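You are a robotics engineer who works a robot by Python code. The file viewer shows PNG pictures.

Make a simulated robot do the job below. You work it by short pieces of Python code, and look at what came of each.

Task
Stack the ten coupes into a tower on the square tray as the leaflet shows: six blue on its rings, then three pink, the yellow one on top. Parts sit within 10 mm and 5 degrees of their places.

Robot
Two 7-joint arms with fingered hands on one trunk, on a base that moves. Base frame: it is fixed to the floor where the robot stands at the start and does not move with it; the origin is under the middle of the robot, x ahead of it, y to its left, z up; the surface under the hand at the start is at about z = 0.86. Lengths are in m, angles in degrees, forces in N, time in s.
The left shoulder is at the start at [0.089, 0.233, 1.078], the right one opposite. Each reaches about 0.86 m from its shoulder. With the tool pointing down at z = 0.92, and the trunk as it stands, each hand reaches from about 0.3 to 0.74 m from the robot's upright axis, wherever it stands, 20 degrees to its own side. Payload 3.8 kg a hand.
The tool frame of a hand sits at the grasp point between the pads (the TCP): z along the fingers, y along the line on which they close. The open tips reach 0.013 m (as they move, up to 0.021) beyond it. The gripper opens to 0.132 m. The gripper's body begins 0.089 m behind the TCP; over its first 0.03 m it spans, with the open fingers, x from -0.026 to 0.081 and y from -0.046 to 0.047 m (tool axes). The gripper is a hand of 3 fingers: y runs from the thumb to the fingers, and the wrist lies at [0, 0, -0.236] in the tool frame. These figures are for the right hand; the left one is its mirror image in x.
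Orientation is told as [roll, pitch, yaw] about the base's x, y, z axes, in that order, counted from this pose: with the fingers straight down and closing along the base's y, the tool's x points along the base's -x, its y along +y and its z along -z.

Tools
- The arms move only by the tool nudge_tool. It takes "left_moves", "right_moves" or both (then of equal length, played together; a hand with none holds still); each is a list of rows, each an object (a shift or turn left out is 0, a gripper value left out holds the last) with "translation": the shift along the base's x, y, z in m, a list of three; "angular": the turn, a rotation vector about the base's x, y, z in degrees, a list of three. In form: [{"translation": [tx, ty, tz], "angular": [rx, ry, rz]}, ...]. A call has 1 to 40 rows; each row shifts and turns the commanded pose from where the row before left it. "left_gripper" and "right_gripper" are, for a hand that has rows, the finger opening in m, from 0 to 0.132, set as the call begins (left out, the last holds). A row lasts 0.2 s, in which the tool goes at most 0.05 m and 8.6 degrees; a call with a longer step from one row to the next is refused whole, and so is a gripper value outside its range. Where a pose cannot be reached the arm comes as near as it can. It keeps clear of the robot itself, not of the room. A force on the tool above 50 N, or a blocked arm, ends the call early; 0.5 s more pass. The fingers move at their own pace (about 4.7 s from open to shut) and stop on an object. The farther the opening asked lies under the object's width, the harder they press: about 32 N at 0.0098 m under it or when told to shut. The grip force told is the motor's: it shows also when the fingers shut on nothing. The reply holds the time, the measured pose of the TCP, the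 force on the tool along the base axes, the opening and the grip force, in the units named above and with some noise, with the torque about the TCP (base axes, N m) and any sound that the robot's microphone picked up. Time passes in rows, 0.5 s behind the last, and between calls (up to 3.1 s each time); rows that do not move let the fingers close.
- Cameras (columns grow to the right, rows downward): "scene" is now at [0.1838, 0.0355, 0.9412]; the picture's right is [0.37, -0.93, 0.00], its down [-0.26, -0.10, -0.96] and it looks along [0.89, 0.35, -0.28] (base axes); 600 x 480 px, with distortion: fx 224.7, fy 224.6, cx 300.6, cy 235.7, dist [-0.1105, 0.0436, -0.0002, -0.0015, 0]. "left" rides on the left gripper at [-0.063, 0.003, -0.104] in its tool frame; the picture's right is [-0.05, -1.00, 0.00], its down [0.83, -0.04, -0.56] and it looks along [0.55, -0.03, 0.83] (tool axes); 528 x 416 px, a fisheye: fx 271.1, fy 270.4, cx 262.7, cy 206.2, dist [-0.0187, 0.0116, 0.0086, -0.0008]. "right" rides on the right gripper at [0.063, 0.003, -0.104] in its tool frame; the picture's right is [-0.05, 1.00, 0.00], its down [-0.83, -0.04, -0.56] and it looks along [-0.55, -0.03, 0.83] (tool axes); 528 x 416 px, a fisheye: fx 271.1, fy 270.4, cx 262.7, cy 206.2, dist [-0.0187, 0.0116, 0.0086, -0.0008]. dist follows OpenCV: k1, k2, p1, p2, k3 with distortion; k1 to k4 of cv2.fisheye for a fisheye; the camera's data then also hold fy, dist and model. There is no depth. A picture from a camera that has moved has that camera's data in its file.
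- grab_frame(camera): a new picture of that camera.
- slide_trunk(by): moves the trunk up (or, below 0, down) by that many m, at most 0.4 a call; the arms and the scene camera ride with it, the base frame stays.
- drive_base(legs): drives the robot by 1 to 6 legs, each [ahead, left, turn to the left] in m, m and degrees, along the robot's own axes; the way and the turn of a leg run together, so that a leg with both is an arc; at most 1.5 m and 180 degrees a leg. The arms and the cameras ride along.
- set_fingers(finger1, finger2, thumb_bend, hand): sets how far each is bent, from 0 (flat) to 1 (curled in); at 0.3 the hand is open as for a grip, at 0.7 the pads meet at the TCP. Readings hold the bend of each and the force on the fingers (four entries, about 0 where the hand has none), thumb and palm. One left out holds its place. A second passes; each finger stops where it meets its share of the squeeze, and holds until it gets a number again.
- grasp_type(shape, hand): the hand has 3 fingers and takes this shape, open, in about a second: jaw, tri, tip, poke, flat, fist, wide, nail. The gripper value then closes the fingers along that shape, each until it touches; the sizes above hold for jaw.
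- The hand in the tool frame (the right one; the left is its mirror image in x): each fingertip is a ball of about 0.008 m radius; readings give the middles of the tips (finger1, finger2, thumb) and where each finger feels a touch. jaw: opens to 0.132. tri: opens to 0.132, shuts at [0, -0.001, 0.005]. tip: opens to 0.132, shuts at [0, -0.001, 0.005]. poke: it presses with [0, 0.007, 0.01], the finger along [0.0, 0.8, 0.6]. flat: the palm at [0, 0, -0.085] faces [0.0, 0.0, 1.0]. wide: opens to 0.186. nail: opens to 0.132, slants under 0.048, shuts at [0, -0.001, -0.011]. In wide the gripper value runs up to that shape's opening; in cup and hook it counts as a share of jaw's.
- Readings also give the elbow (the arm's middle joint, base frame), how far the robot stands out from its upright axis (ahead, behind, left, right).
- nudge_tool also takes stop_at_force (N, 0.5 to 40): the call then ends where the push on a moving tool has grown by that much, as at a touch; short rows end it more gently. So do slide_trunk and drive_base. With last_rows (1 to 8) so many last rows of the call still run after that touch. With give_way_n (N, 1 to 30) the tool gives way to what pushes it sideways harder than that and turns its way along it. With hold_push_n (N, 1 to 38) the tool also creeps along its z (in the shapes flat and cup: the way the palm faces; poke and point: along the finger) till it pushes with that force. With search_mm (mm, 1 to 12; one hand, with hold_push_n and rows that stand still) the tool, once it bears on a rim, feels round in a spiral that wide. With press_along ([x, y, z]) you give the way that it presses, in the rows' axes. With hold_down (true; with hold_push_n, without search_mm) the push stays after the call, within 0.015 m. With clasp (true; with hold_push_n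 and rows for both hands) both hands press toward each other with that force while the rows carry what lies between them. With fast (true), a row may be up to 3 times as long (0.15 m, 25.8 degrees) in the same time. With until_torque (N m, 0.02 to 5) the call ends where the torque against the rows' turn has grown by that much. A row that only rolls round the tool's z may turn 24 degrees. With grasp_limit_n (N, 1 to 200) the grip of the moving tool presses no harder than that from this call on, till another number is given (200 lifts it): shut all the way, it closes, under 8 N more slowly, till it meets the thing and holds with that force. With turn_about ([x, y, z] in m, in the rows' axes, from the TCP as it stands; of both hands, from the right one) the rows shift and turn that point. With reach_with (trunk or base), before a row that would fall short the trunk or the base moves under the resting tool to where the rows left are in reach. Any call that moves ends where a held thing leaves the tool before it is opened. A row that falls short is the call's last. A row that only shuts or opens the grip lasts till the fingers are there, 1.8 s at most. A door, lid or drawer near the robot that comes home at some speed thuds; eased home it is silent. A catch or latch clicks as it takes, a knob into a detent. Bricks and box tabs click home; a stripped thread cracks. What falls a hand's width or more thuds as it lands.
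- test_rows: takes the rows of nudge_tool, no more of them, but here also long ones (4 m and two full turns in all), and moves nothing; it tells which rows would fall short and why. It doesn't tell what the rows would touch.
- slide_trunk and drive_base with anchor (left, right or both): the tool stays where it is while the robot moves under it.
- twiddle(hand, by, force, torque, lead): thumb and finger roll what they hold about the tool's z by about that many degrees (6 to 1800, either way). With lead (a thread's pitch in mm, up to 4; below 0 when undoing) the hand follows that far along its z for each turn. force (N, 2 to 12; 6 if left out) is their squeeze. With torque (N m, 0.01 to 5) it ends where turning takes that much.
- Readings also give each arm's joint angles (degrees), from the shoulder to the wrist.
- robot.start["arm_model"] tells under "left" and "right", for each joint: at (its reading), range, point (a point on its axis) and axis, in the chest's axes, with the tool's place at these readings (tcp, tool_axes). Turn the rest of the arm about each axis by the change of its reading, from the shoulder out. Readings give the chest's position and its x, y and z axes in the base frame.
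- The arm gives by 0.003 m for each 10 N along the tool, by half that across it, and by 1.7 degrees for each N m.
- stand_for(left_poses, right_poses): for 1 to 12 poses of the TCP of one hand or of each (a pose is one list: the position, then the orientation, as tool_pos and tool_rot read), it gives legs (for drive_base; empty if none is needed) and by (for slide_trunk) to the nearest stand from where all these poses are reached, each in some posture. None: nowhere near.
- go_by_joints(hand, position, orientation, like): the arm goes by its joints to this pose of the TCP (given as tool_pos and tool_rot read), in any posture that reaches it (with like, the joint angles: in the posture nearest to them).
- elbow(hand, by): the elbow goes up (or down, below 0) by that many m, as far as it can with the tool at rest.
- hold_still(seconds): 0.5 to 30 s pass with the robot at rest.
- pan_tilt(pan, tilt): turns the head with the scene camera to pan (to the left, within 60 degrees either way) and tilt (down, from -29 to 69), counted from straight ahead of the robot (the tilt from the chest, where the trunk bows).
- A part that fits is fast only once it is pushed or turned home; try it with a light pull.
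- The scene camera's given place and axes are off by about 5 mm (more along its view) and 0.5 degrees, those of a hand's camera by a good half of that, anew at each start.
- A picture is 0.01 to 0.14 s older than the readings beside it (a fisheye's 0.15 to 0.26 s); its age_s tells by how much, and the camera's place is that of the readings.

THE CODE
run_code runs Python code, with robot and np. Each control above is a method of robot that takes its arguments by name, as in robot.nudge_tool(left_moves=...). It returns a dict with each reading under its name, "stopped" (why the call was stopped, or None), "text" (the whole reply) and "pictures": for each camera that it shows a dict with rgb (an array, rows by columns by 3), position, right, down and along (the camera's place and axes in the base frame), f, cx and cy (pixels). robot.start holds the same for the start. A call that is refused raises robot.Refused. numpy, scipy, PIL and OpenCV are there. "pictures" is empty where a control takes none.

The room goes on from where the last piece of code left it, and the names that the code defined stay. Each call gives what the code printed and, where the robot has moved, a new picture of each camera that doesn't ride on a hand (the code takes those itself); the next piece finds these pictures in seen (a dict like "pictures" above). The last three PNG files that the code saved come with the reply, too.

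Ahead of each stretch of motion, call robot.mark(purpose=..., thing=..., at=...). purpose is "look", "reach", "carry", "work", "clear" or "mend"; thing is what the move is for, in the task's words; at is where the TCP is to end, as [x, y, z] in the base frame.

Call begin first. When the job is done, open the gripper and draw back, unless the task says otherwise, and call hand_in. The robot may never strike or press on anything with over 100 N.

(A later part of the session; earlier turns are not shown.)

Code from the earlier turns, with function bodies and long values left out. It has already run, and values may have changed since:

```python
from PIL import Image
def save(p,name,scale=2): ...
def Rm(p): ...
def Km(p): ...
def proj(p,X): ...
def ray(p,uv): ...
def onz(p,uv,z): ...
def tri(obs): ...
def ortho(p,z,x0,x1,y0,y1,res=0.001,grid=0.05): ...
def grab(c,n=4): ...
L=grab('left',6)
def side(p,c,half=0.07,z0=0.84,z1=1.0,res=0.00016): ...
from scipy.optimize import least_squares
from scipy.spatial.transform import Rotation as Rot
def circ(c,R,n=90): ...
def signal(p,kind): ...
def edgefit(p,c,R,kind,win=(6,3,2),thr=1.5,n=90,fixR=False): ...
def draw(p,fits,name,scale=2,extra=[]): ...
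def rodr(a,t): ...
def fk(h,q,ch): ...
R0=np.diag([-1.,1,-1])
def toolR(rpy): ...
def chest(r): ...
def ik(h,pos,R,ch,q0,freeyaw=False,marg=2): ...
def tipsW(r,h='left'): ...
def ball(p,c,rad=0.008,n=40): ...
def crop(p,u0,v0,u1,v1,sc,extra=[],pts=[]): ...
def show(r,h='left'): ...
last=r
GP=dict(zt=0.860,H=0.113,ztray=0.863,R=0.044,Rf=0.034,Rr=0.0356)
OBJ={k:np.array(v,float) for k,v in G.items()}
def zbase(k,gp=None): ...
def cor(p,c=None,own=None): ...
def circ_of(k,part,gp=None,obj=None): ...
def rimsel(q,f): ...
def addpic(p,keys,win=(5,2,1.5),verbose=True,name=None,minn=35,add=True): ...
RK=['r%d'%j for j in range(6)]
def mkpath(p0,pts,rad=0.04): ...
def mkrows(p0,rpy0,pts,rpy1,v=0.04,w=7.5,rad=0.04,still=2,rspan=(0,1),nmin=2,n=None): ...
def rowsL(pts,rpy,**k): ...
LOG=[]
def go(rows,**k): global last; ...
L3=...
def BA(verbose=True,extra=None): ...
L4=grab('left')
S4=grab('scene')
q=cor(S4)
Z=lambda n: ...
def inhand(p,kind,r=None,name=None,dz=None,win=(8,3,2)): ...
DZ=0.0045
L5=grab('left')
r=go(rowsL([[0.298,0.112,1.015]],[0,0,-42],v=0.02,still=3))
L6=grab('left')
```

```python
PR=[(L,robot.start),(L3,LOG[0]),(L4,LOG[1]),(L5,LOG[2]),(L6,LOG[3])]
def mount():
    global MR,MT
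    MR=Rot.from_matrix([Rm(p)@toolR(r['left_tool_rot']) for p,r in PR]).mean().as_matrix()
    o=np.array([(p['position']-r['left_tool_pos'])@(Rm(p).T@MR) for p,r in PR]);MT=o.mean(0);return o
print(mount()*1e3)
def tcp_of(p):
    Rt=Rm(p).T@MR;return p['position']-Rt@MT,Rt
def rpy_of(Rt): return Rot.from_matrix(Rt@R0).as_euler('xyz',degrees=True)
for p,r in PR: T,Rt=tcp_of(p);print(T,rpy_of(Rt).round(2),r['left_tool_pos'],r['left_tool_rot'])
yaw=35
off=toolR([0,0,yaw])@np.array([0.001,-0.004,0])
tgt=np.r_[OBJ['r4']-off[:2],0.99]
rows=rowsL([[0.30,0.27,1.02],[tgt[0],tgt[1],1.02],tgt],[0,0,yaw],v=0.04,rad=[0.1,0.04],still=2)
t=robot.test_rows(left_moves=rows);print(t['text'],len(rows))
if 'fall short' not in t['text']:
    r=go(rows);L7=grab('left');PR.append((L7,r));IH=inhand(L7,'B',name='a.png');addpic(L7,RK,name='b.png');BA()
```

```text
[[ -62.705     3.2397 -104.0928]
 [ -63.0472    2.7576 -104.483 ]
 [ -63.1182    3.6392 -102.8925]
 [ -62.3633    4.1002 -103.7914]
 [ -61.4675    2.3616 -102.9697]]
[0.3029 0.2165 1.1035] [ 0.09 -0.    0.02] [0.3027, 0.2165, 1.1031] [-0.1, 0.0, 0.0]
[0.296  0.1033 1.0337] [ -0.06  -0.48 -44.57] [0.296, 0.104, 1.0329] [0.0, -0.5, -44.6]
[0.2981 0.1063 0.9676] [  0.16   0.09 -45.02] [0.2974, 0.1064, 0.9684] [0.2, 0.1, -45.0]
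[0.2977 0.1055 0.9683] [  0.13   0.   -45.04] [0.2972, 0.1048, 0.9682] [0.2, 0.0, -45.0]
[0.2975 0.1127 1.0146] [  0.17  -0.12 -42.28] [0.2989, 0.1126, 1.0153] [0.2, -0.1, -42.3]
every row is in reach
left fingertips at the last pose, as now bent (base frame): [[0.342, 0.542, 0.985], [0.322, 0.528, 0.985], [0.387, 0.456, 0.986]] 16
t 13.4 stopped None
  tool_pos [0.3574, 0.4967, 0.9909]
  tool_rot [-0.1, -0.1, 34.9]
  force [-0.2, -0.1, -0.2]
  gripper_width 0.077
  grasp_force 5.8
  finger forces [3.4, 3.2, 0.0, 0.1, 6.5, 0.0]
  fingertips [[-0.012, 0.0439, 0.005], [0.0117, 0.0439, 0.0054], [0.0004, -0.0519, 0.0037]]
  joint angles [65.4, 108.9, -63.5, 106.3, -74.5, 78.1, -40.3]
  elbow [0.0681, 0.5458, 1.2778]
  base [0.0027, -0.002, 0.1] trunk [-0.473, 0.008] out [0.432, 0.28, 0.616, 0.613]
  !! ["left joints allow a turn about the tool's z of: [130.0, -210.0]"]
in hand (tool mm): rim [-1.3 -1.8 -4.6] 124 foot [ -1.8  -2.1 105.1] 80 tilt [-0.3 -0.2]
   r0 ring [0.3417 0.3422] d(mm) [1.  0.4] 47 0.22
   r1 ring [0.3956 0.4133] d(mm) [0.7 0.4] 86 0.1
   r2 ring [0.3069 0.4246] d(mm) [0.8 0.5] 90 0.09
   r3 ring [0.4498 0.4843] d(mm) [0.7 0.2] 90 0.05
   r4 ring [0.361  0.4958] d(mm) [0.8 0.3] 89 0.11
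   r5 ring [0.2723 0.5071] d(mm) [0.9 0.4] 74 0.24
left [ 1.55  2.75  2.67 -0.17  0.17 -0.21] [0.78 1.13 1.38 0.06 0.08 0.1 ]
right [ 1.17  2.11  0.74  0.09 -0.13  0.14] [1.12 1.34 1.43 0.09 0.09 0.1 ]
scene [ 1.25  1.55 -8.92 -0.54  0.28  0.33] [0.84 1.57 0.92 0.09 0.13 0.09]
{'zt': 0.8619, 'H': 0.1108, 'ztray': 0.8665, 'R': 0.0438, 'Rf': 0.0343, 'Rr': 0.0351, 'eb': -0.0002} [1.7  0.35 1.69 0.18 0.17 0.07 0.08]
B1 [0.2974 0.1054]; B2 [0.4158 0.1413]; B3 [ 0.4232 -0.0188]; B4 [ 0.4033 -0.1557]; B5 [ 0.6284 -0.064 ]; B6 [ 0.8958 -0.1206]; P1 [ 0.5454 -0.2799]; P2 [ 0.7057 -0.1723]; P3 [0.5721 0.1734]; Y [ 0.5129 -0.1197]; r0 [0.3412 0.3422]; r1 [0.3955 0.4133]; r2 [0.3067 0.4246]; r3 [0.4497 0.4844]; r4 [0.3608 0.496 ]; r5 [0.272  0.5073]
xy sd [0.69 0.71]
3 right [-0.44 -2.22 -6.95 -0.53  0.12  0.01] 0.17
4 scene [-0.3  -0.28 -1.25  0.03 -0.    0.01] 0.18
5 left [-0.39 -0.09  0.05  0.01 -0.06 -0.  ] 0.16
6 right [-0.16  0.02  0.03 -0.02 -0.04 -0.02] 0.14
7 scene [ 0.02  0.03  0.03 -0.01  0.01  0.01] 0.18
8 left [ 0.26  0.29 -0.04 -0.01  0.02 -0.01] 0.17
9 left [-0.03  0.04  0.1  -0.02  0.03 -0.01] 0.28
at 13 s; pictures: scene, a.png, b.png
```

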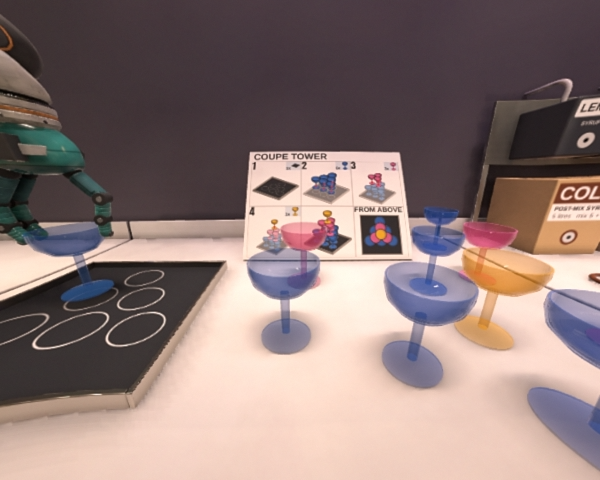

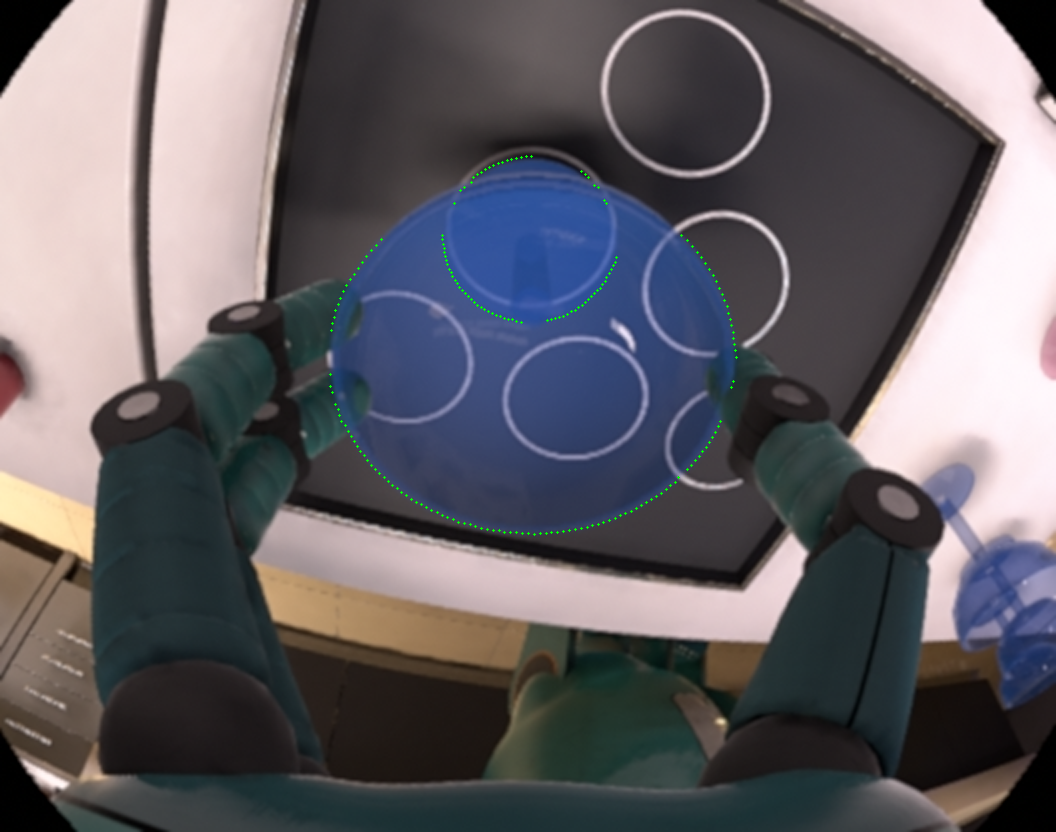

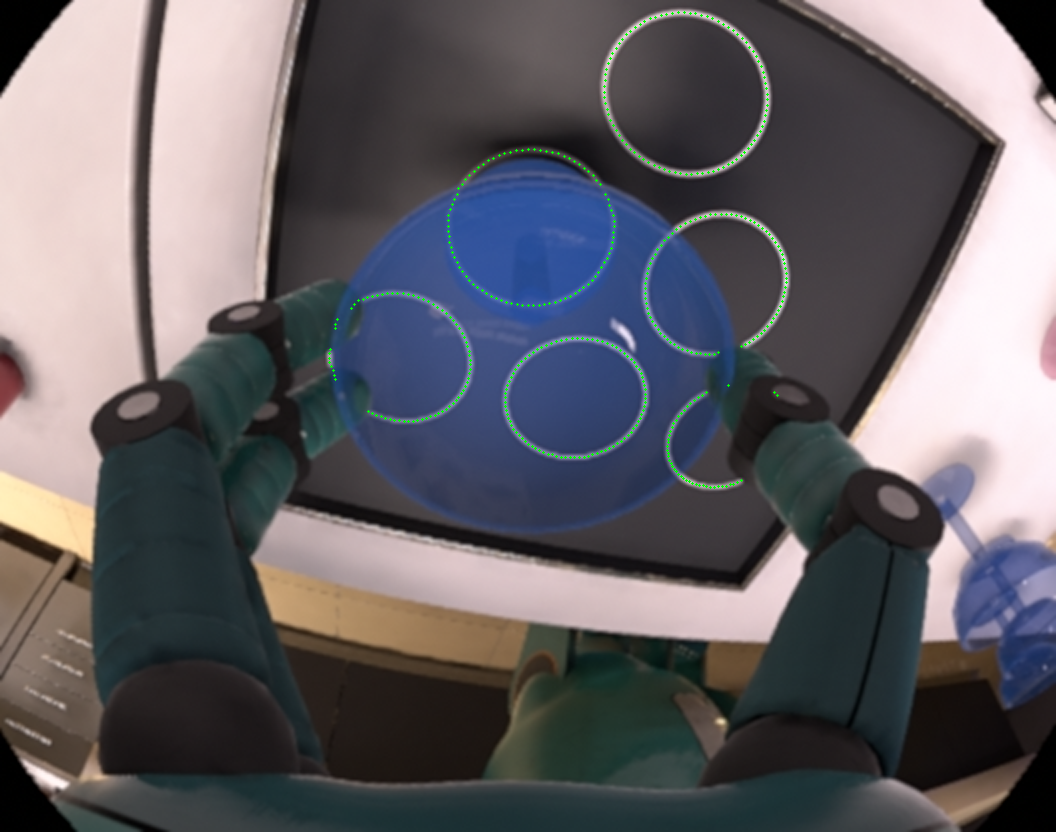

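```python
mount()
def now():
    p=robot.grab_frame(camera='left')['pictures']['left'];T,Rt=tcp_of(p);return T,rpy_of(Rt)
def rowsL(pts,rpy,**k):
    T,e=now();return mkrows(T,e,pts,rpy,**k)
def rd(p):
    T,Rt=tcp_of(p);return {'left_tool_pos':T,'left_tool_rot':rpy_of(Rt)}
def show(r,h='left'):
    T,e=now()
    print('t',r['t'],'stopped',r['stopped'],'| tcp',T,e.round(1),'F',r.get('left_mean force'),r['left_force'],'w',r['left_gripper_width'],'ff',r['left_finger forces'])
    print('   q',r['left_joint angles'],'elb',r['left_elbow'],'trunk',r['trunk travel left (down, up)'],'touch',r.get('left_touch'))
def go(rows,**k):
    global last
    t=robot.test_rows(left_moves=rows)
    if 'fall short' in t['text']: raise Exception(t['text'])
    r=robot.nudge_tool(left_moves=rows,**k);last=r;LOG.append({a:b for a,b in r.items() if a!='pictures'})
    p=robot.grab_frame(camera='left')['pictures']['left'];p.pop('rgb');PR.append((p,LOG[-1]));mount();show(r)
    ex=[l for l in r['text'].split('\n') if not l.startswith(('left_','right_','t:','trunk','robot x','stands','chest','head','left joints','right joints'))]
    if ex: print('  !!',ex)
    return r
IH=inhand(L7,'B',rd(L7));T,Rt=tcp_of(L7);print('foot',T+Rt@IH[1],'rim',T+Rt@IH[0],OBJ['r4'])
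def lower_rows(dxy,zc,rv=(0,0,0),over=0.003,step=0.0007):
    T,e=now();h=T[2]-(zc+0.002);n=max(2,int(np.ceil(h/0.005)));m=min(2,n)
    rows=[{'translation':[dxy[0]/m*(i<m),dxy[1]/m*(i<m),-h/n],'angular':[a/m*(i<m) for a in rv]} for i in range(n)]
    return rows+[{'translation':[0,0,-step]} for i in range(int(round((0.002+over)/step)))]
d=OBJ['r4']-(T+Rt@(IH[0]+IH[1])/2)[:2];print(d)
r=go(lower_rows(d,0.972),stop_at_force=1.5)
L8=grab('left');IH=inhand(L8,'B',rd(L8),name='a.png');T,Rt=tcp_of(L8);print('foot',T+Rt@IH[1],'rim',T+Rt@IH[0],OBJ['r4'])
```

```text
in hand (tool mm): rim [-0.3 -3.1 -5.7] 124 foot [ -0.7  -3.4 104.1] 80 tilt [-0.2 -0.1]
foot [0.3603 0.4963 0.8855] rim [0.3594 0.4964 0.9954] [0.3608 0.496 ]
[ 0.001  -0.0004]
t 15.3 stopped stopped in row 7 (left hand): the force on the tool changed by as much as was asked; the commanded pose now lies on the row's line, as far along as the tool got | tcp [0.3577 0.4982 0.9738] [-0.1 -0.2 34.8] F None [0.3, 0.6, 0.1] w 0.0769 ff [3.1, 3.2, 0.1, 0.0, 6.4, 0.0]
   q [63.9, 108.0, -64.3, 106.4, -75.6, 75.9, -39.9] elb [0.0685, 0.5458, 1.2745] trunk [-0.474, 0.008] touch [[-0.0096, 0.0383, 0.0048], [0.0111, 0.0387, 0.0034], [0.0004, -0.0459, -0.0041]]
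  !! ["stopped in row 7 (left hand): the force on the tool changed by as much as was asked; the commanded pose now lies on the row's line, as far along as the tool got"]
in hand (tool mm): rim [-0.3 -2.9 -5.6] 117 foot [ -1.   -2.4 104.2] 65 tilt [-0.4  0.3]
foot [0.3603 0.4967 0.8696] rim [0.3596 0.4959 0.9795] [0.3608 0.496 ]
at 15 s; pictures: scene, a.png
```

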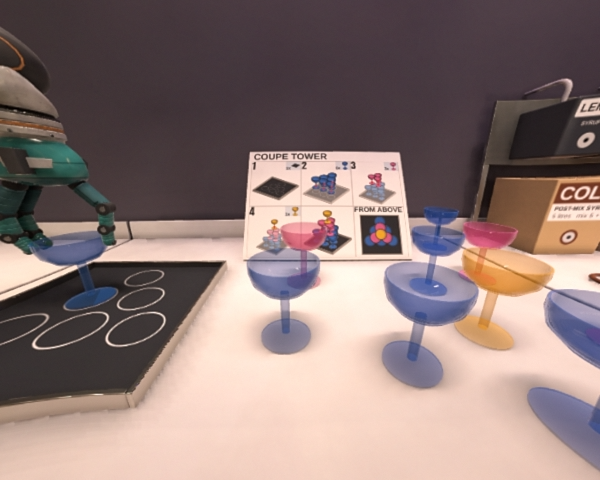

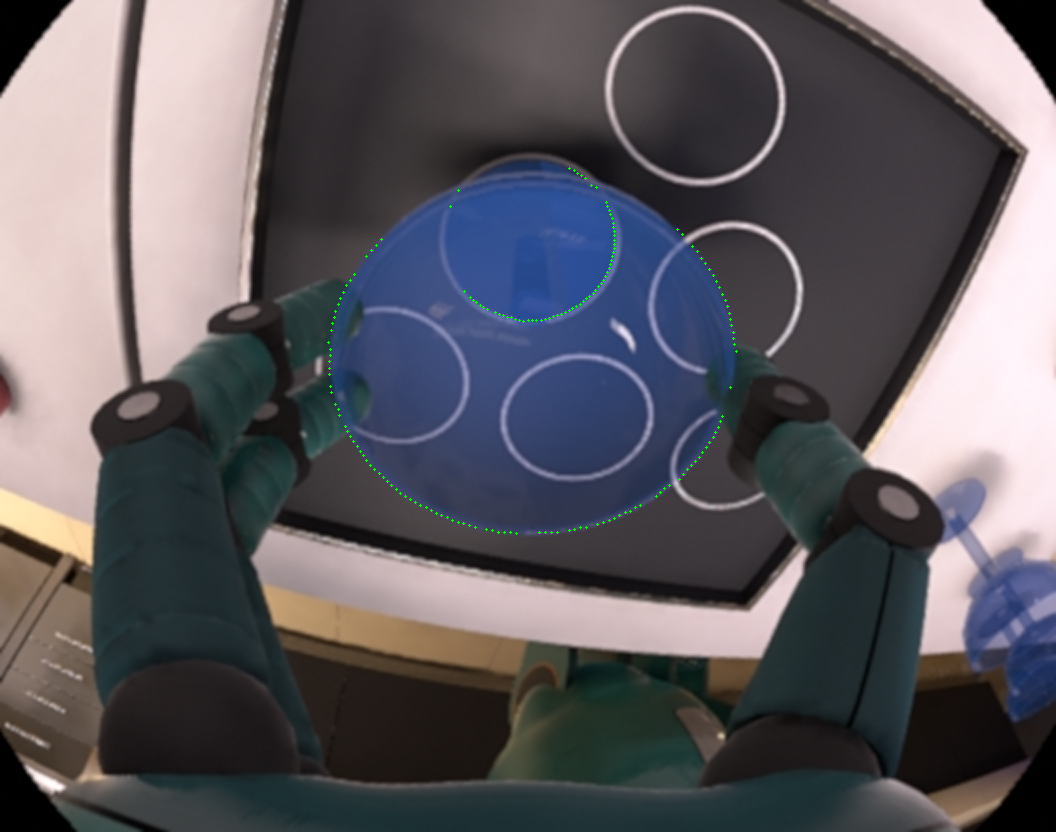

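```python
r=robot.hold_still(seconds=0.5);print(r.get('left_mean force'),r['left_force'],now())
robot.mark(purpose='clear',thing='first blue coupe',at=[0.358,0.498,1.03])
r=go(Z(5),left_gripper=0.108)
L9=grab('left');IH=inhand(L9,'B',rd(L9),name='a.png');T,Rt=tcp_of(L9);print('foot',T+Rt@IH[1],'rim',T+Rt@IH[0],OBJ['r4']);print(r['left_fingertips'])
```

```text
[-0.21, 0.36, 0.28] [0.6, -0.4, -0.1] (array([0.3577, 0.4983, 0.9739]), array([-0.1178, -0.182 , 34.7669]))
t 17.9 stopped None | tcp [0.3579 0.4983 0.9739] [-0.2 -0.2 34.8] F [0.07, -0.12, 0.01] [-0.4, -0.6, 0.6] w 0.1081 ff [0.1, 0.1, 0.0, 0.1, 0.0, 0.1]
   q [63.9, 108.1, -64.3, 106.4, -75.6, 75.8, -40.0] elb [0.0685, 0.5458, 1.2745] trunk [-0.474, 0.008] touch None
in hand (tool mm): rim [-0.  -3.1 -5.4] 123 foot [ -0.8  -3.4 104.5] 61 tilt [-0.4 -0.1]
foot [0.361  0.4959 0.8695] rim [0.3597 0.4957 0.9793] [0.3608 0.496 ]
[[-0.0119, 0.0622, 0.0062], [0.0119, 0.0605, 0.0048], [0.0, -0.0635, 0.0044]]
at 18 s; pictures: scene, a.png
```

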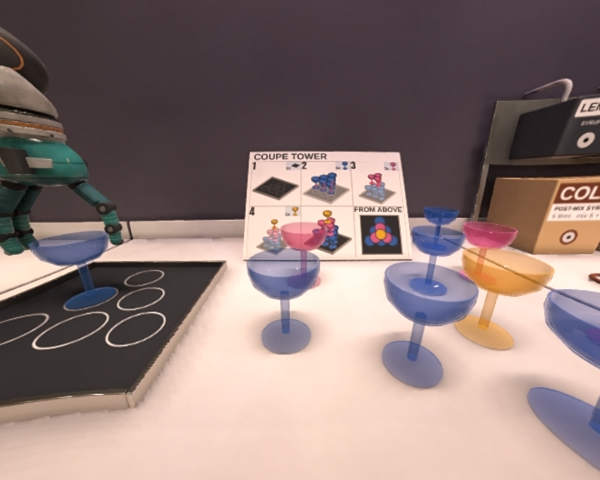

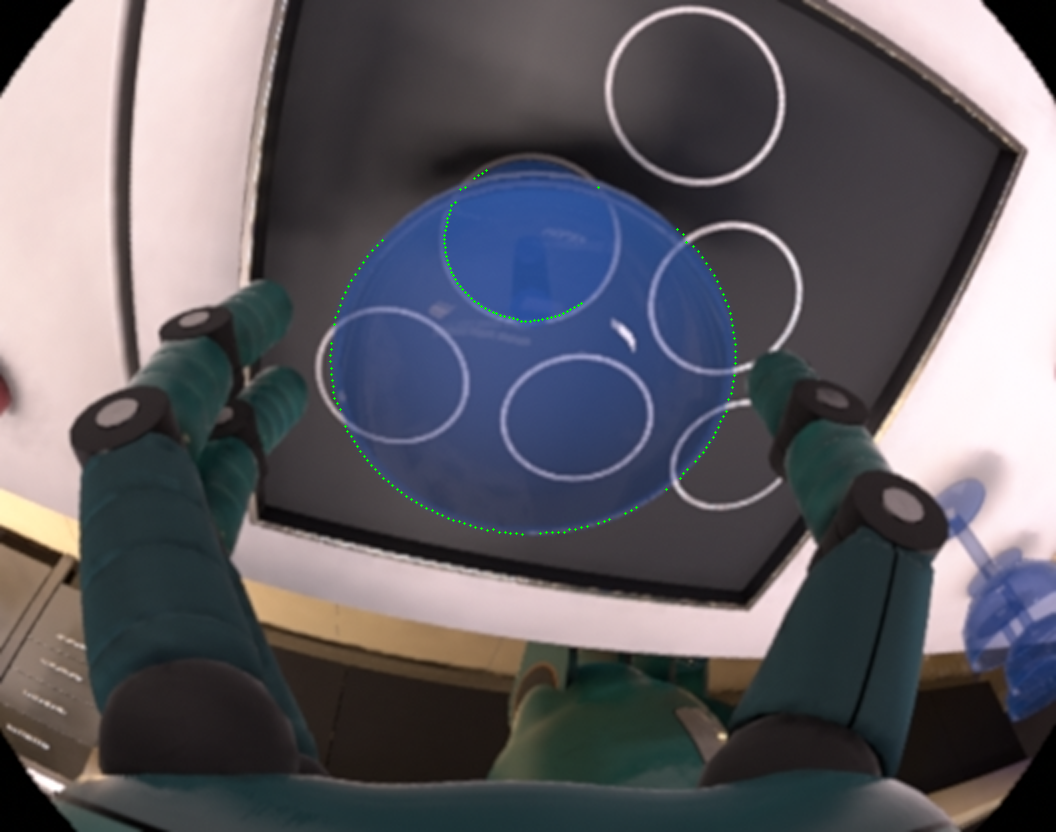

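```python
GOFF=np.array([0,-0.003,0]);ZP=0.9685;DZ=0.0055
def tcp_for(xy,yaw,z,off=None):
    o=toolR([0,0,yaw])@(GOFF if off is None else off);return np.array([xy[0]-o[0],xy[1]-o[1],z])
def arc(tgt,yaw,zt,via=[],v=0.045,rad=0.04,still=2,pre=0,rspan=(0.1,0.88)):
    T,e=now()
    return Z(pre)+rowsL([[T[0],T[1],zt]]+via+[[tgt[0],tgt[1],zt],tgt],[0,0,yaw],v=v,rad=[rad]+[0.15]*len(via)+[rad],still=still,rspan=rspan)
def look(kind,name='a.png',win=(8,3,2)):
    p=grab('left');ih=inhand(p,kind,rd(p),name=name,win=win);T,Rt=tcp_of(p);print('foot',T+Rt@ih[1],'rim',T+Rt@ih[0]);return p,ih
tgt=tcp_for(OBJ['B2'],-45,ZP)
robot.mark(purpose='reach',thing='second blue coupe',at=tgt.tolist())
rows=arc(tgt,-45,1.06);print(len(rows),tgt)
r=go(rows)
p,IH=look('B');print(OBJ['B2'])
```

```text
19 [0.4179 0.1434 0.9685]
t 21.8 stopped None | tcp [0.4183 0.1446 0.9712] [ -0.2   0.4 -44.9] F [-0.04, 0.11, -0.3] [0.0, 0.3, 0.3] w 0.1081 ff [0.1, 0.0, 0.1, 0.0, 0.0, 0.0]
   q [83.0, 56.1, -61.9, 111.2, -89.6, 95.1, -62.7] elb [0.3014, 0.4184, 1.1807] trunk [-0.474, 0.008] touch None
in hand (tool mm): rim [ 0.4 -3.9 -3.7] 135 foot [  0.1  -3.9 106.2] 101 tilt [-0.2 -0. ]
foot [0.4147 0.1422 0.865 ] rim [0.4153 0.1421 0.9749]
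[0.4158 0.1413]
at 22 s; pictures: scene, a.png
```

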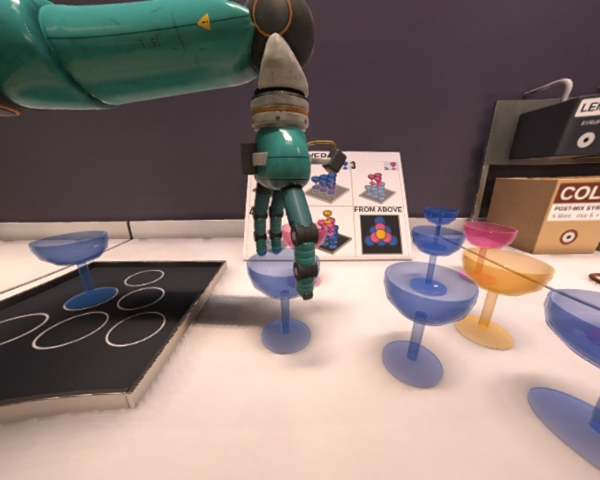

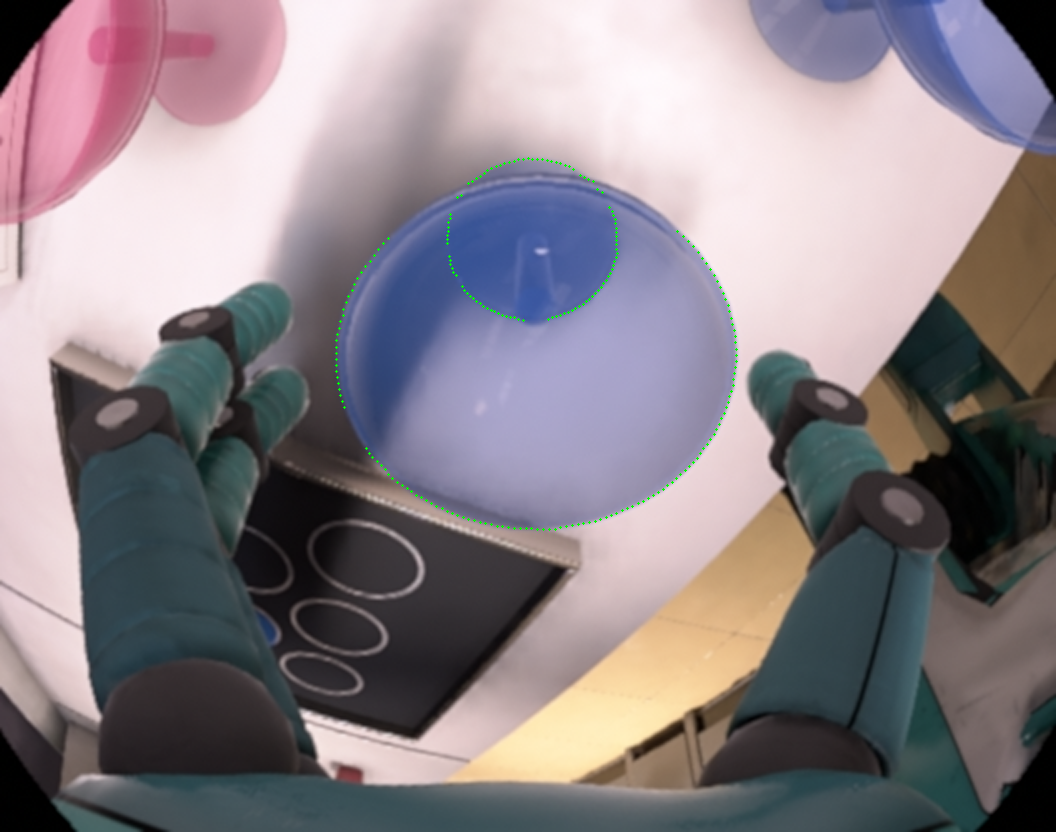

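```python
def close(ih,yaw=None):
    T,e=now();d=toolR(e)@(ih[0]-(GOFF+[0,0,-DZ]));print('corr',(d*1e3).round(1))
    assert np.linalg.norm(d)<0.007
    return go([{'translation':d.tolist(),'angular':[-e[0],-e[1],0]}]+Z(7),left_gripper=0.07,grasp_limit_n=6)
r=close(IH);p,IH=look('B');print(r['left_fingertips']);zpick=now()[0][2]
```

```text
corr [-1.  -0.3 -1.8]
t 23.5 stopped None | tcp [0.4179 0.1434 0.9671] [  0.2   0.1 -44.9] F [0.0, 0.23, 0.0] [-0.2, -0.2, -0.1] w 0.0771 ff [3.4, 3.2, 0.0, 0.0, 6.5, 0.0]
   q [82.9, 56.1, -62.1, 111.8, -90.3, 94.9, -62.2] elb [0.3005, 0.4164, 1.1811] trunk [-0.474, 0.008] touch [[-0.0113, 0.0403, 0.0042], [0.0096, 0.0377, 0.0053], [-0.0003, -0.0448, -0.0041]]
in hand (tool mm): rim [ 0.1 -3.1 -5.7] 107 foot [ -0.1  -4.1 104.1] 100 tilt [-0.1 -0.5]
foot [0.4152 0.1409 0.8629] rim [0.4156 0.1412 0.9728]
[[-0.0124, 0.0443, 0.0055], [0.0121, 0.0435, 0.0053], [0.0003, -0.0509, 0.0038]]
at 24 s; pictures: scene, a.png
```

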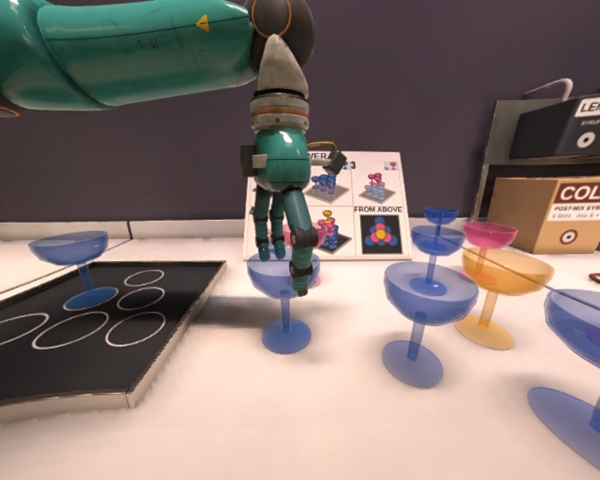

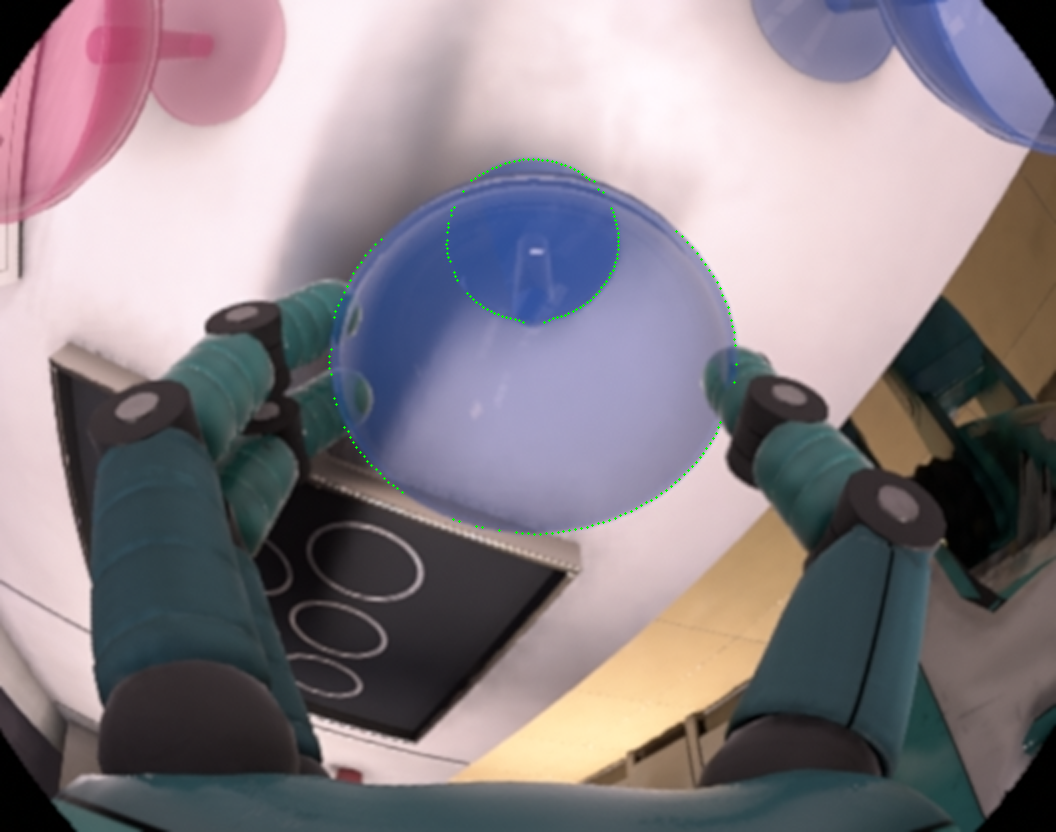

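```python
def ringfix(p,keys=RK,name=None):
    # camera pose correction from the rings
    q=cor(p);obs=[];fits=[]
    for k in keys:
        c,R=circ_of(k,'ring')
        if (c-q['position'])@q['along']<0.02: continue
        f=edgefit(q,c,R,'ring',win=(6,2,1.5),fixR=True,thr=1.0)
        if f is not None and f['n']>=40: obs.append((k,f));fits.append(f)
    def res(o):
        q=cor(p,own=o);e=[]
        for k,f in obs:
            c,R=circ_of(k,'ring');e.append((np.linalg.norm(onz(q,f['pts'],c[2])-c,axis=1)-R)/0.0005)
        return np.r_[np.concatenate(e),o[:3]/3,o[3:]/0.1]
    o=least_squares(res,np.zeros(6),loss='soft_l1').x
    dw=o[:3]@Rm(p);print('rings',[(k,f['n']) for k,f in obs],'pose fix mm',dw.round(1),o[3:].round(2))
    p2=cor(p,c=o)
    if name: draw(q,fits,name)
    return p2
def hoverlook(kind,name='a.png'):
    p=grab('left');ih=inhand(p,kind,rd(p),name=name);p2=ringfix(p);T,Rt=tcp_of(p2);print('true tcp',T,'foot',T+Rt@ih[1],'rim',T+Rt@ih[0]);return p2,ih,T+Rt@ih[0],T+Rt@ih[1]
yaw=-50;tgt=tcp_for(OBJ['r1'],yaw,1.003,IH[0]*[1,1,0])
robot.mark(purpose='carry',thing='second blue coupe',at=[tgt[0],tgt[1],0.973])
r=go(arc(tgt,yaw,1.03,v=0.04,still=3))
p,IH,rimW,footW=hoverlook('B');print(OBJ['r1'],tgt)
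print(((mount()-MT)*1e3).round(1))
```

```text
t 26.6 stopped None | tcp [0.3966 0.4152 1.0051] [  0.4   0.  -49.7] F [0.11, 0.32, -0.64] [0.4, -0.9, 0.3] w 0.0771 ff [3.3, 3.1, 0.0, 0.1, 6.4, 0.1]
   q [65.0, 95.9, -50.8, 108.7, -79.8, 88.8, -108.7] elb [0.122, 0.5443, 1.2411] trunk [-0.474, 0.008] touch [[-0.011, 0.0393, 0.0035], [0.0092, 0.0386, 0.005], [-0.0001, -0.0455, -0.0033]]
in hand (tool mm): rim [-0.4 -3.1 -4.7] 70 foot [ -0.1  -4.4 105.1] 81 tilt [ 0.2 -0.7]
rings [('r0', 90), ('r1', 86), ('r2', 90), ('r3', 78), ('r4', 72), ('r5', 89)] pose fix mm [ 1.1 -0.7 -1. ] [-0.07 -0.11  0.01]
true tcp [0.3978 0.4148 1.0042] foot [0.395  0.4126 0.8991] rim [0.3957 0.4124 1.0089]
[0.3955 0.4133] [0.3979 0.4153 1.003 ]
[[-0.2 -0.4 -0.8]
 [-0.6 -0.9 -1.1]
 [-0.6  0.   0.4]
 [ 0.1  0.5 -0.5]
 [ 1.  -1.2  0.4]
 [-1.5  1.7  1.2]
 [ 0.5  0.3  1.2]
 [ 0.4  0.4  1.1]
 [ 1.5  0.3 -2. ]
 [ 0.6 -0.7  0.8]
 [-1.2  0.  -0.8]]
at 27 s; pictures: scene, a.png
```

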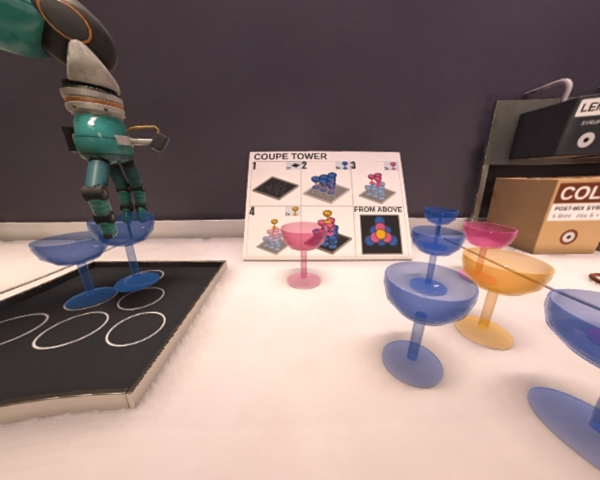

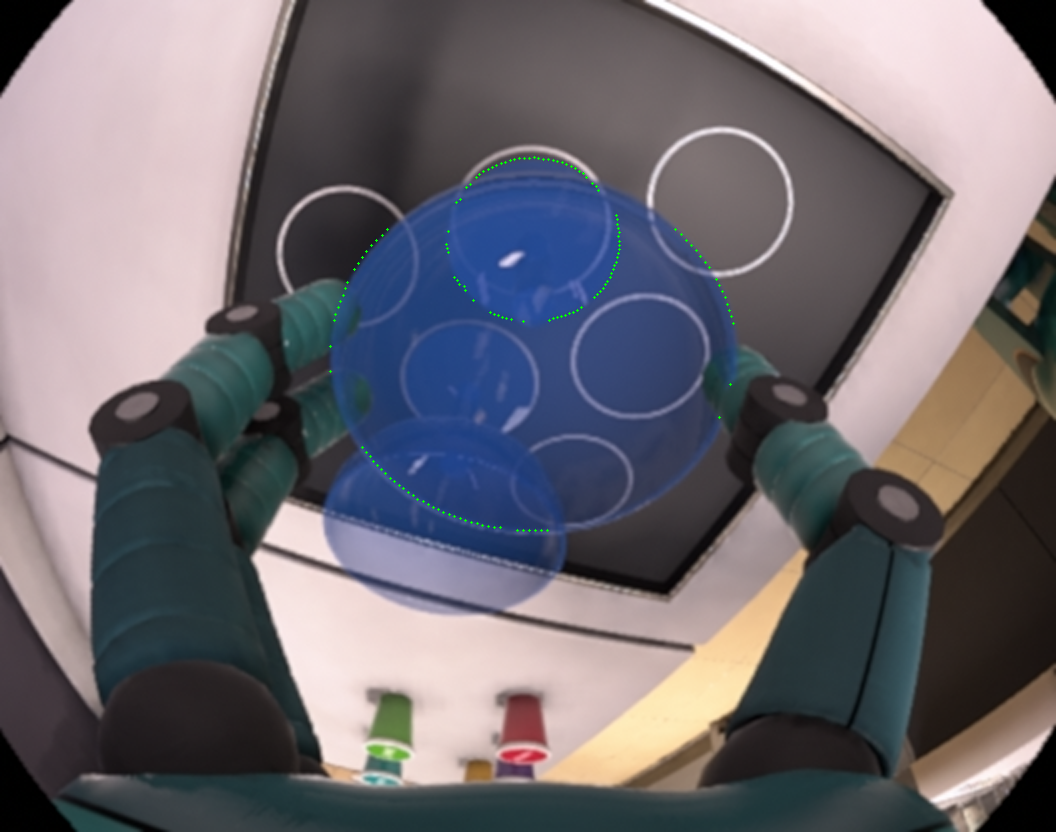

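```python
def meas():
    p=robot.grab_frame(camera='left')['pictures']['left'];T,Rt=tcp_of(p);return (T+np.array(last['left_tool_pos']))/2,(rpy_of(Rt)+np.array(last['left_tool_rot']))/2
EST=[tcp_of(p)[0],meas()[1]]
def now(): return EST[0].copy(),EST[1].copy()
def go(rows,**k):
    global last
    t=robot.test_rows(left_moves=rows)
    if 'fall short' in t['text']: raise Exception(t['text'])
    r=robot.nudge_tool(left_moves=rows,**k);last=r;LOG.append({a:b for a,b in r.items() if a!='pictures'})
    T,e=meas();pred=EST[0]+np.sum([a.get('translation',[0,0,0]) for a in rows],0)
    EST[0]=T if (r['stopped'] or np.linalg.norm(T-pred)>0.003) else 0.6*pred+0.4*T;EST[1]=e;show(r);print('   meas-pred',((T-pred)*1e3).round(1))
    ex=[l for l in r['text'].split('\n') if not l.startswith(('stopped','left_','right_','t:','trunk','robot x','stands','chest','head','left joints','right joints'))]
    if ex: print('  !!',ex)
    return r
d=OBJ['r1']-(rimW+footW)[:2]/2;print(d)
r=go(lower_rows(d,0.9735),stop_at_force=1.5)
p,IH,rimW,footW=hoverlook('B');print(OBJ['r1'])
```

```text
[0.0001 0.0008]
t 29.3 stopped stopped in row 11 (left hand): the force on the tool changed by as much as was asked; the commanded pose now lies on the row's line, as far along as the tool got | tcp [0.3975 0.4158 0.9726] [  0.4  -0.  -49.8] F None [-0.3, 0.0, 0.0] w 0.0771 ff [3.4, 3.2, 0.1, 0.0, 6.3, 0.0]
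   q [64.2, 95.1, -55.6, 109.1, -82.1, 83.9, -108.6] elb [0.1281, 0.5424, 1.2349] trunk [-0.475, 0.007] touch [[-0.0108, 0.038, 0.0039], [0.0086, 0.0387, 0.0053], [0.0001, -0.0455, -0.0043]]
   meas-pred [-0.4  0.2  2. ]
in hand (tool mm): rim [-0.3 -3.2 -6.8] 83 foot [ -1.3  -3.6 103. ] 55 tilt [-0.5 -0.2]
rings [('r0', 90), ('r1', 88), ('r2', 82), ('r3', 76), ('r4', 81), ('r5', 85)] pose fix mm [ 0.5 -0.5 -0.4] [-0.24 -0.05 -0.03]
true tcp [0.3984 0.4154 0.9728] foot [0.3969 0.4128 0.8697] rim [0.3961 0.413  0.9796]
[0.3955 0.4133]
at 29 s; pictures: scene, a.png
```

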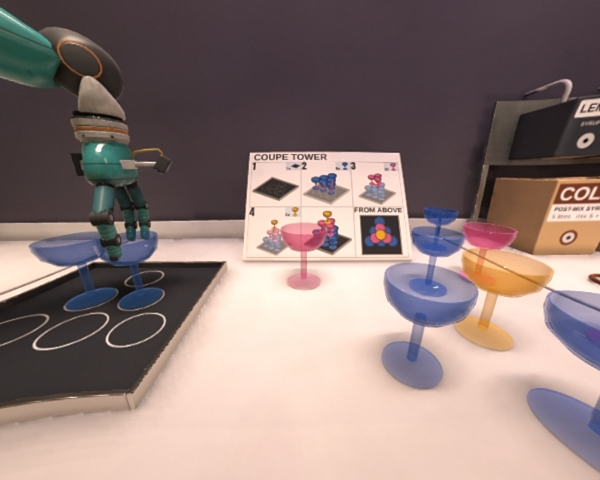

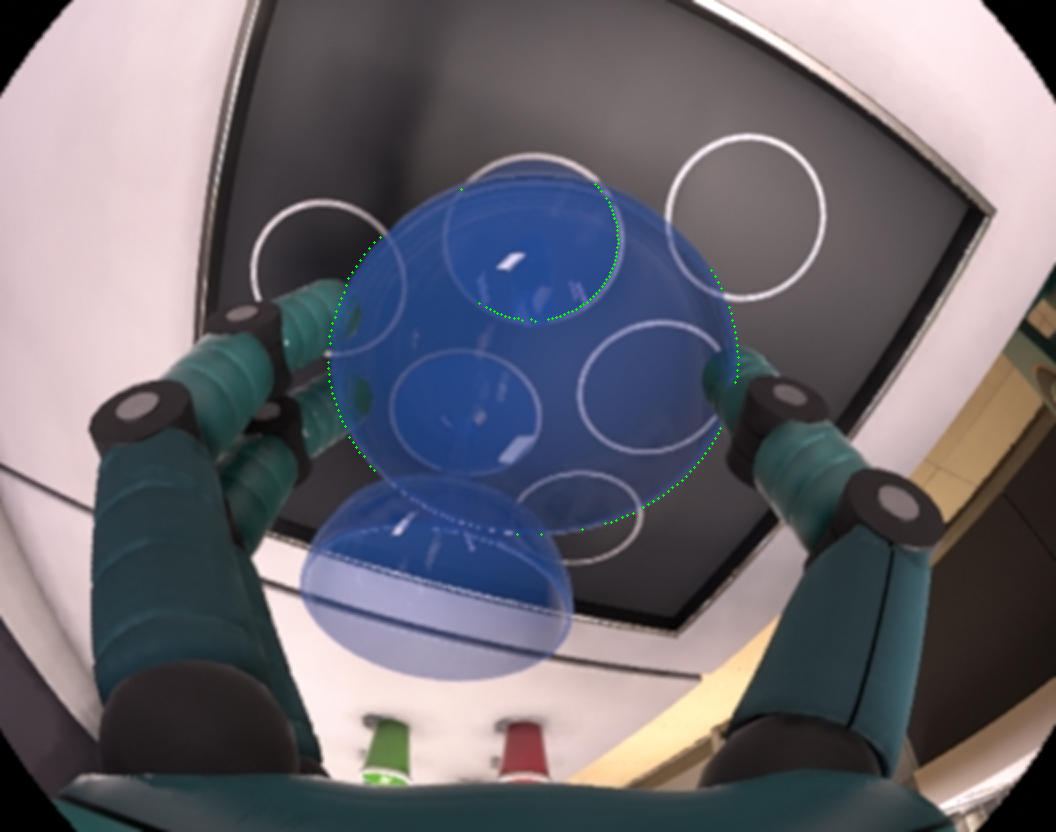

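```python
def release(thing,w=0.108):
    T,e=now();robot.mark(purpose='clear',thing=thing,at=[T[0],T[1],T[2]])
    r=go(Z(4),left_gripper=w)
    assert r['left_gripper_width']>w-0.005 and max(r['left_finger forces'])<0.5
def reach(k,yaw,thing,zt=1.06,via=[],z=None,**kw):
    tgt=tcp_for(OBJ[k],yaw,z or ZP);robot.mark(purpose='reach',thing=thing,at=tcp_for(OBJ[k],yaw,ZP).tolist())
    r=go(arc(tgt,yaw,zt,via=via,**kw));print('tgt',tgt,OBJ[k]);return r
ZP=0.968
release('second blue coupe')
reach('B3',-45,'third blue coupe')
p,IH=look('B')
```

```text
t 31.2 stopped None | tcp [0.3975 0.4159 0.9726] [  0.3  -0.  -49.8] F [0.05, -0.12, 0.02] [-0.1, 0.4, 0.7] w 0.1078 ff [0.0, 0.0, 0.0, 0.0, 0.0, 0.0]
   q [64.2, 95.0, -55.6, 109.0, -82.0, 83.9, -108.6] elb [0.1281, 0.5424, 1.2349] trunk [-0.475, 0.007] touch None
   meas-pred [ 0.   0.1 -0.1]
t 34.9 stopped None | tcp [ 0.4253 -0.0169  0.9684] [ -0.3  -0.  -45.2] F [-0.21, -0.01, -0.29] [-0.6, -0.1, -0.1] w 0.1078 ff [0.0, 0.1, 0.1, 0.1, 0.1, 0.0]
   q [95.2, 31.2, -70.8, 93.4, -89.5, 91.6, -53.7] elb [0.3554, 0.274, 1.1959] trunk [-0.475, 0.007] touch None
   meas-pred [-0.  -0.6  0.9]
tgt [ 0.4253 -0.0167  0.968 ] [ 0.4232 -0.0188]
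in hand (tool mm): rim [ 0.8 -1.7 -3.7] 141 foot [  1.2  -1.4 106.2] 106 tilt [0.2 0.1]
foot [ 0.4229 -0.0179  0.8621] rim [ 0.4232 -0.018   0.9719]
at 35 s; pictures: scene, a.png
```

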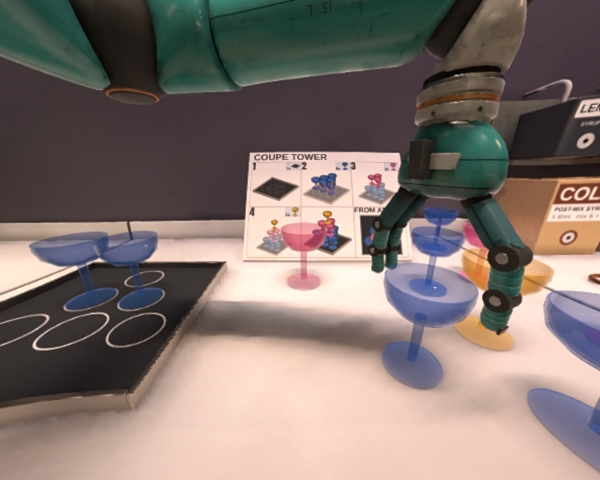

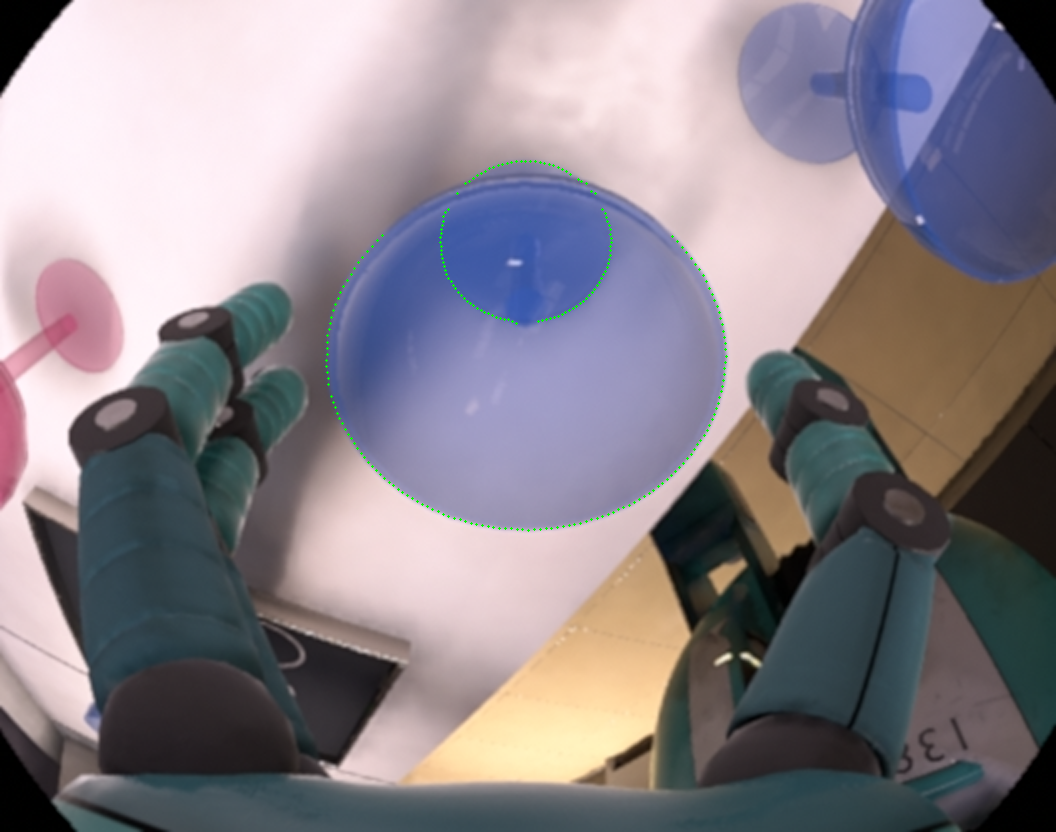

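```python
def held(r): 
    f=r['left_finger forces'];assert 0.072<r['left_gripper_width']<0.085 and f[0]>1.5 and f[1]>1.5 and f[4]>3,(r['left_gripper_width'],f)
r=close(IH);p,IH=look('B',name='b.png');held(r);IH0=IH
assert np.abs(IH[1]-IH[0])[:2].max()<0.004
yaw=22.4;tgt=tcp_for(OBJ['r3'],yaw,1.003,IH[0]*[1,1,0])
robot.mark(purpose='carry',thing='third blue coupe',at=[tgt[0],tgt[1],0.973])
rows=arc(tgt,yaw,1.14,v=0.04,still=3,rad=0.04,rspan=(0.1,0.8));print(len(rows))
r=go(rows)
p,IH,rimW,footW=hoverlook('B');print(OBJ['r3'],tgt)
```

```text
corr [ 0.4  1.5 -1.8]
t 36.6 stopped None | tcp [ 0.4259 -0.0156  0.9669] [ -0.3  -0.  -45.3] F [0.11, -0.06, 0.09] [-0.3, 1.0, -0.5] w 0.076 ff [3.5, 3.0, 0.0, 0.0, 6.4, 0.0]
   q [95.0, 31.4, -70.8, 93.5, -89.6, 91.5, -53.9] elb [0.3525, 0.275, 1.1939] trunk [-0.475, 0.007] touch [[-0.0112, 0.0396, 0.004], [0.0094, 0.0381, 0.0041], [-0.001, -0.045, -0.004]]
   meas-pred [ 0.3 -0.4  1. ]
in hand (tool mm): rim [-0.1 -3.  -6.1] 122 foot [  0.5  -2.4 103.7] 108 tilt [0.3 0.3]
foot [ 0.4234 -0.0171  0.8635] rim [ 0.4236 -0.0175  0.9733]
26
t 41.9 stopped None | tcp [0.4485 0.4868 1.0024] [ 0.2  0.2 22.5] F [0.14, -0.34, -0.58] [-0.6, -0.5, -0.7] w 0.0766 ff [3.7, 3.2, 0.1, 0.0, 6.5, 0.0]
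   q [85.0, 92.4, -77.5, 87.4, -76.9, 85.3, -53.9] elb [0.156, 0.5309, 1.2565] trunk [-0.475, 0.007] touch [[-0.011, 0.0391, 0.0036], [0.01, 0.0396, 0.0037], [-0.0005, -0.0447, -0.004]]
   meas-pred [-0.1 -0.8 -1.5]
in hand (tool mm): rim [-0.3 -2.6 -6.6] 106 foot [ -0.   -2.6 103.2] 103 tilt [ 0.1 -0. ]
rings [('r0', 90), ('r1', 79), ('r2', 90), ('r3', 89), ('r4', 73), ('r5', 83)] pose fix mm [ 1.3  0.1 -0.8] [-0.08 -0.09  0.03]
true tcp [0.4489 0.4872 1.0013] foot [0.4492 0.4852 0.8981] rim [0.4502 0.4849 1.0079]
[0.4497 0.4844] [0.4485 0.4872 1.003 ]
at 42 s; pictures: scene, b.png, a.png
```

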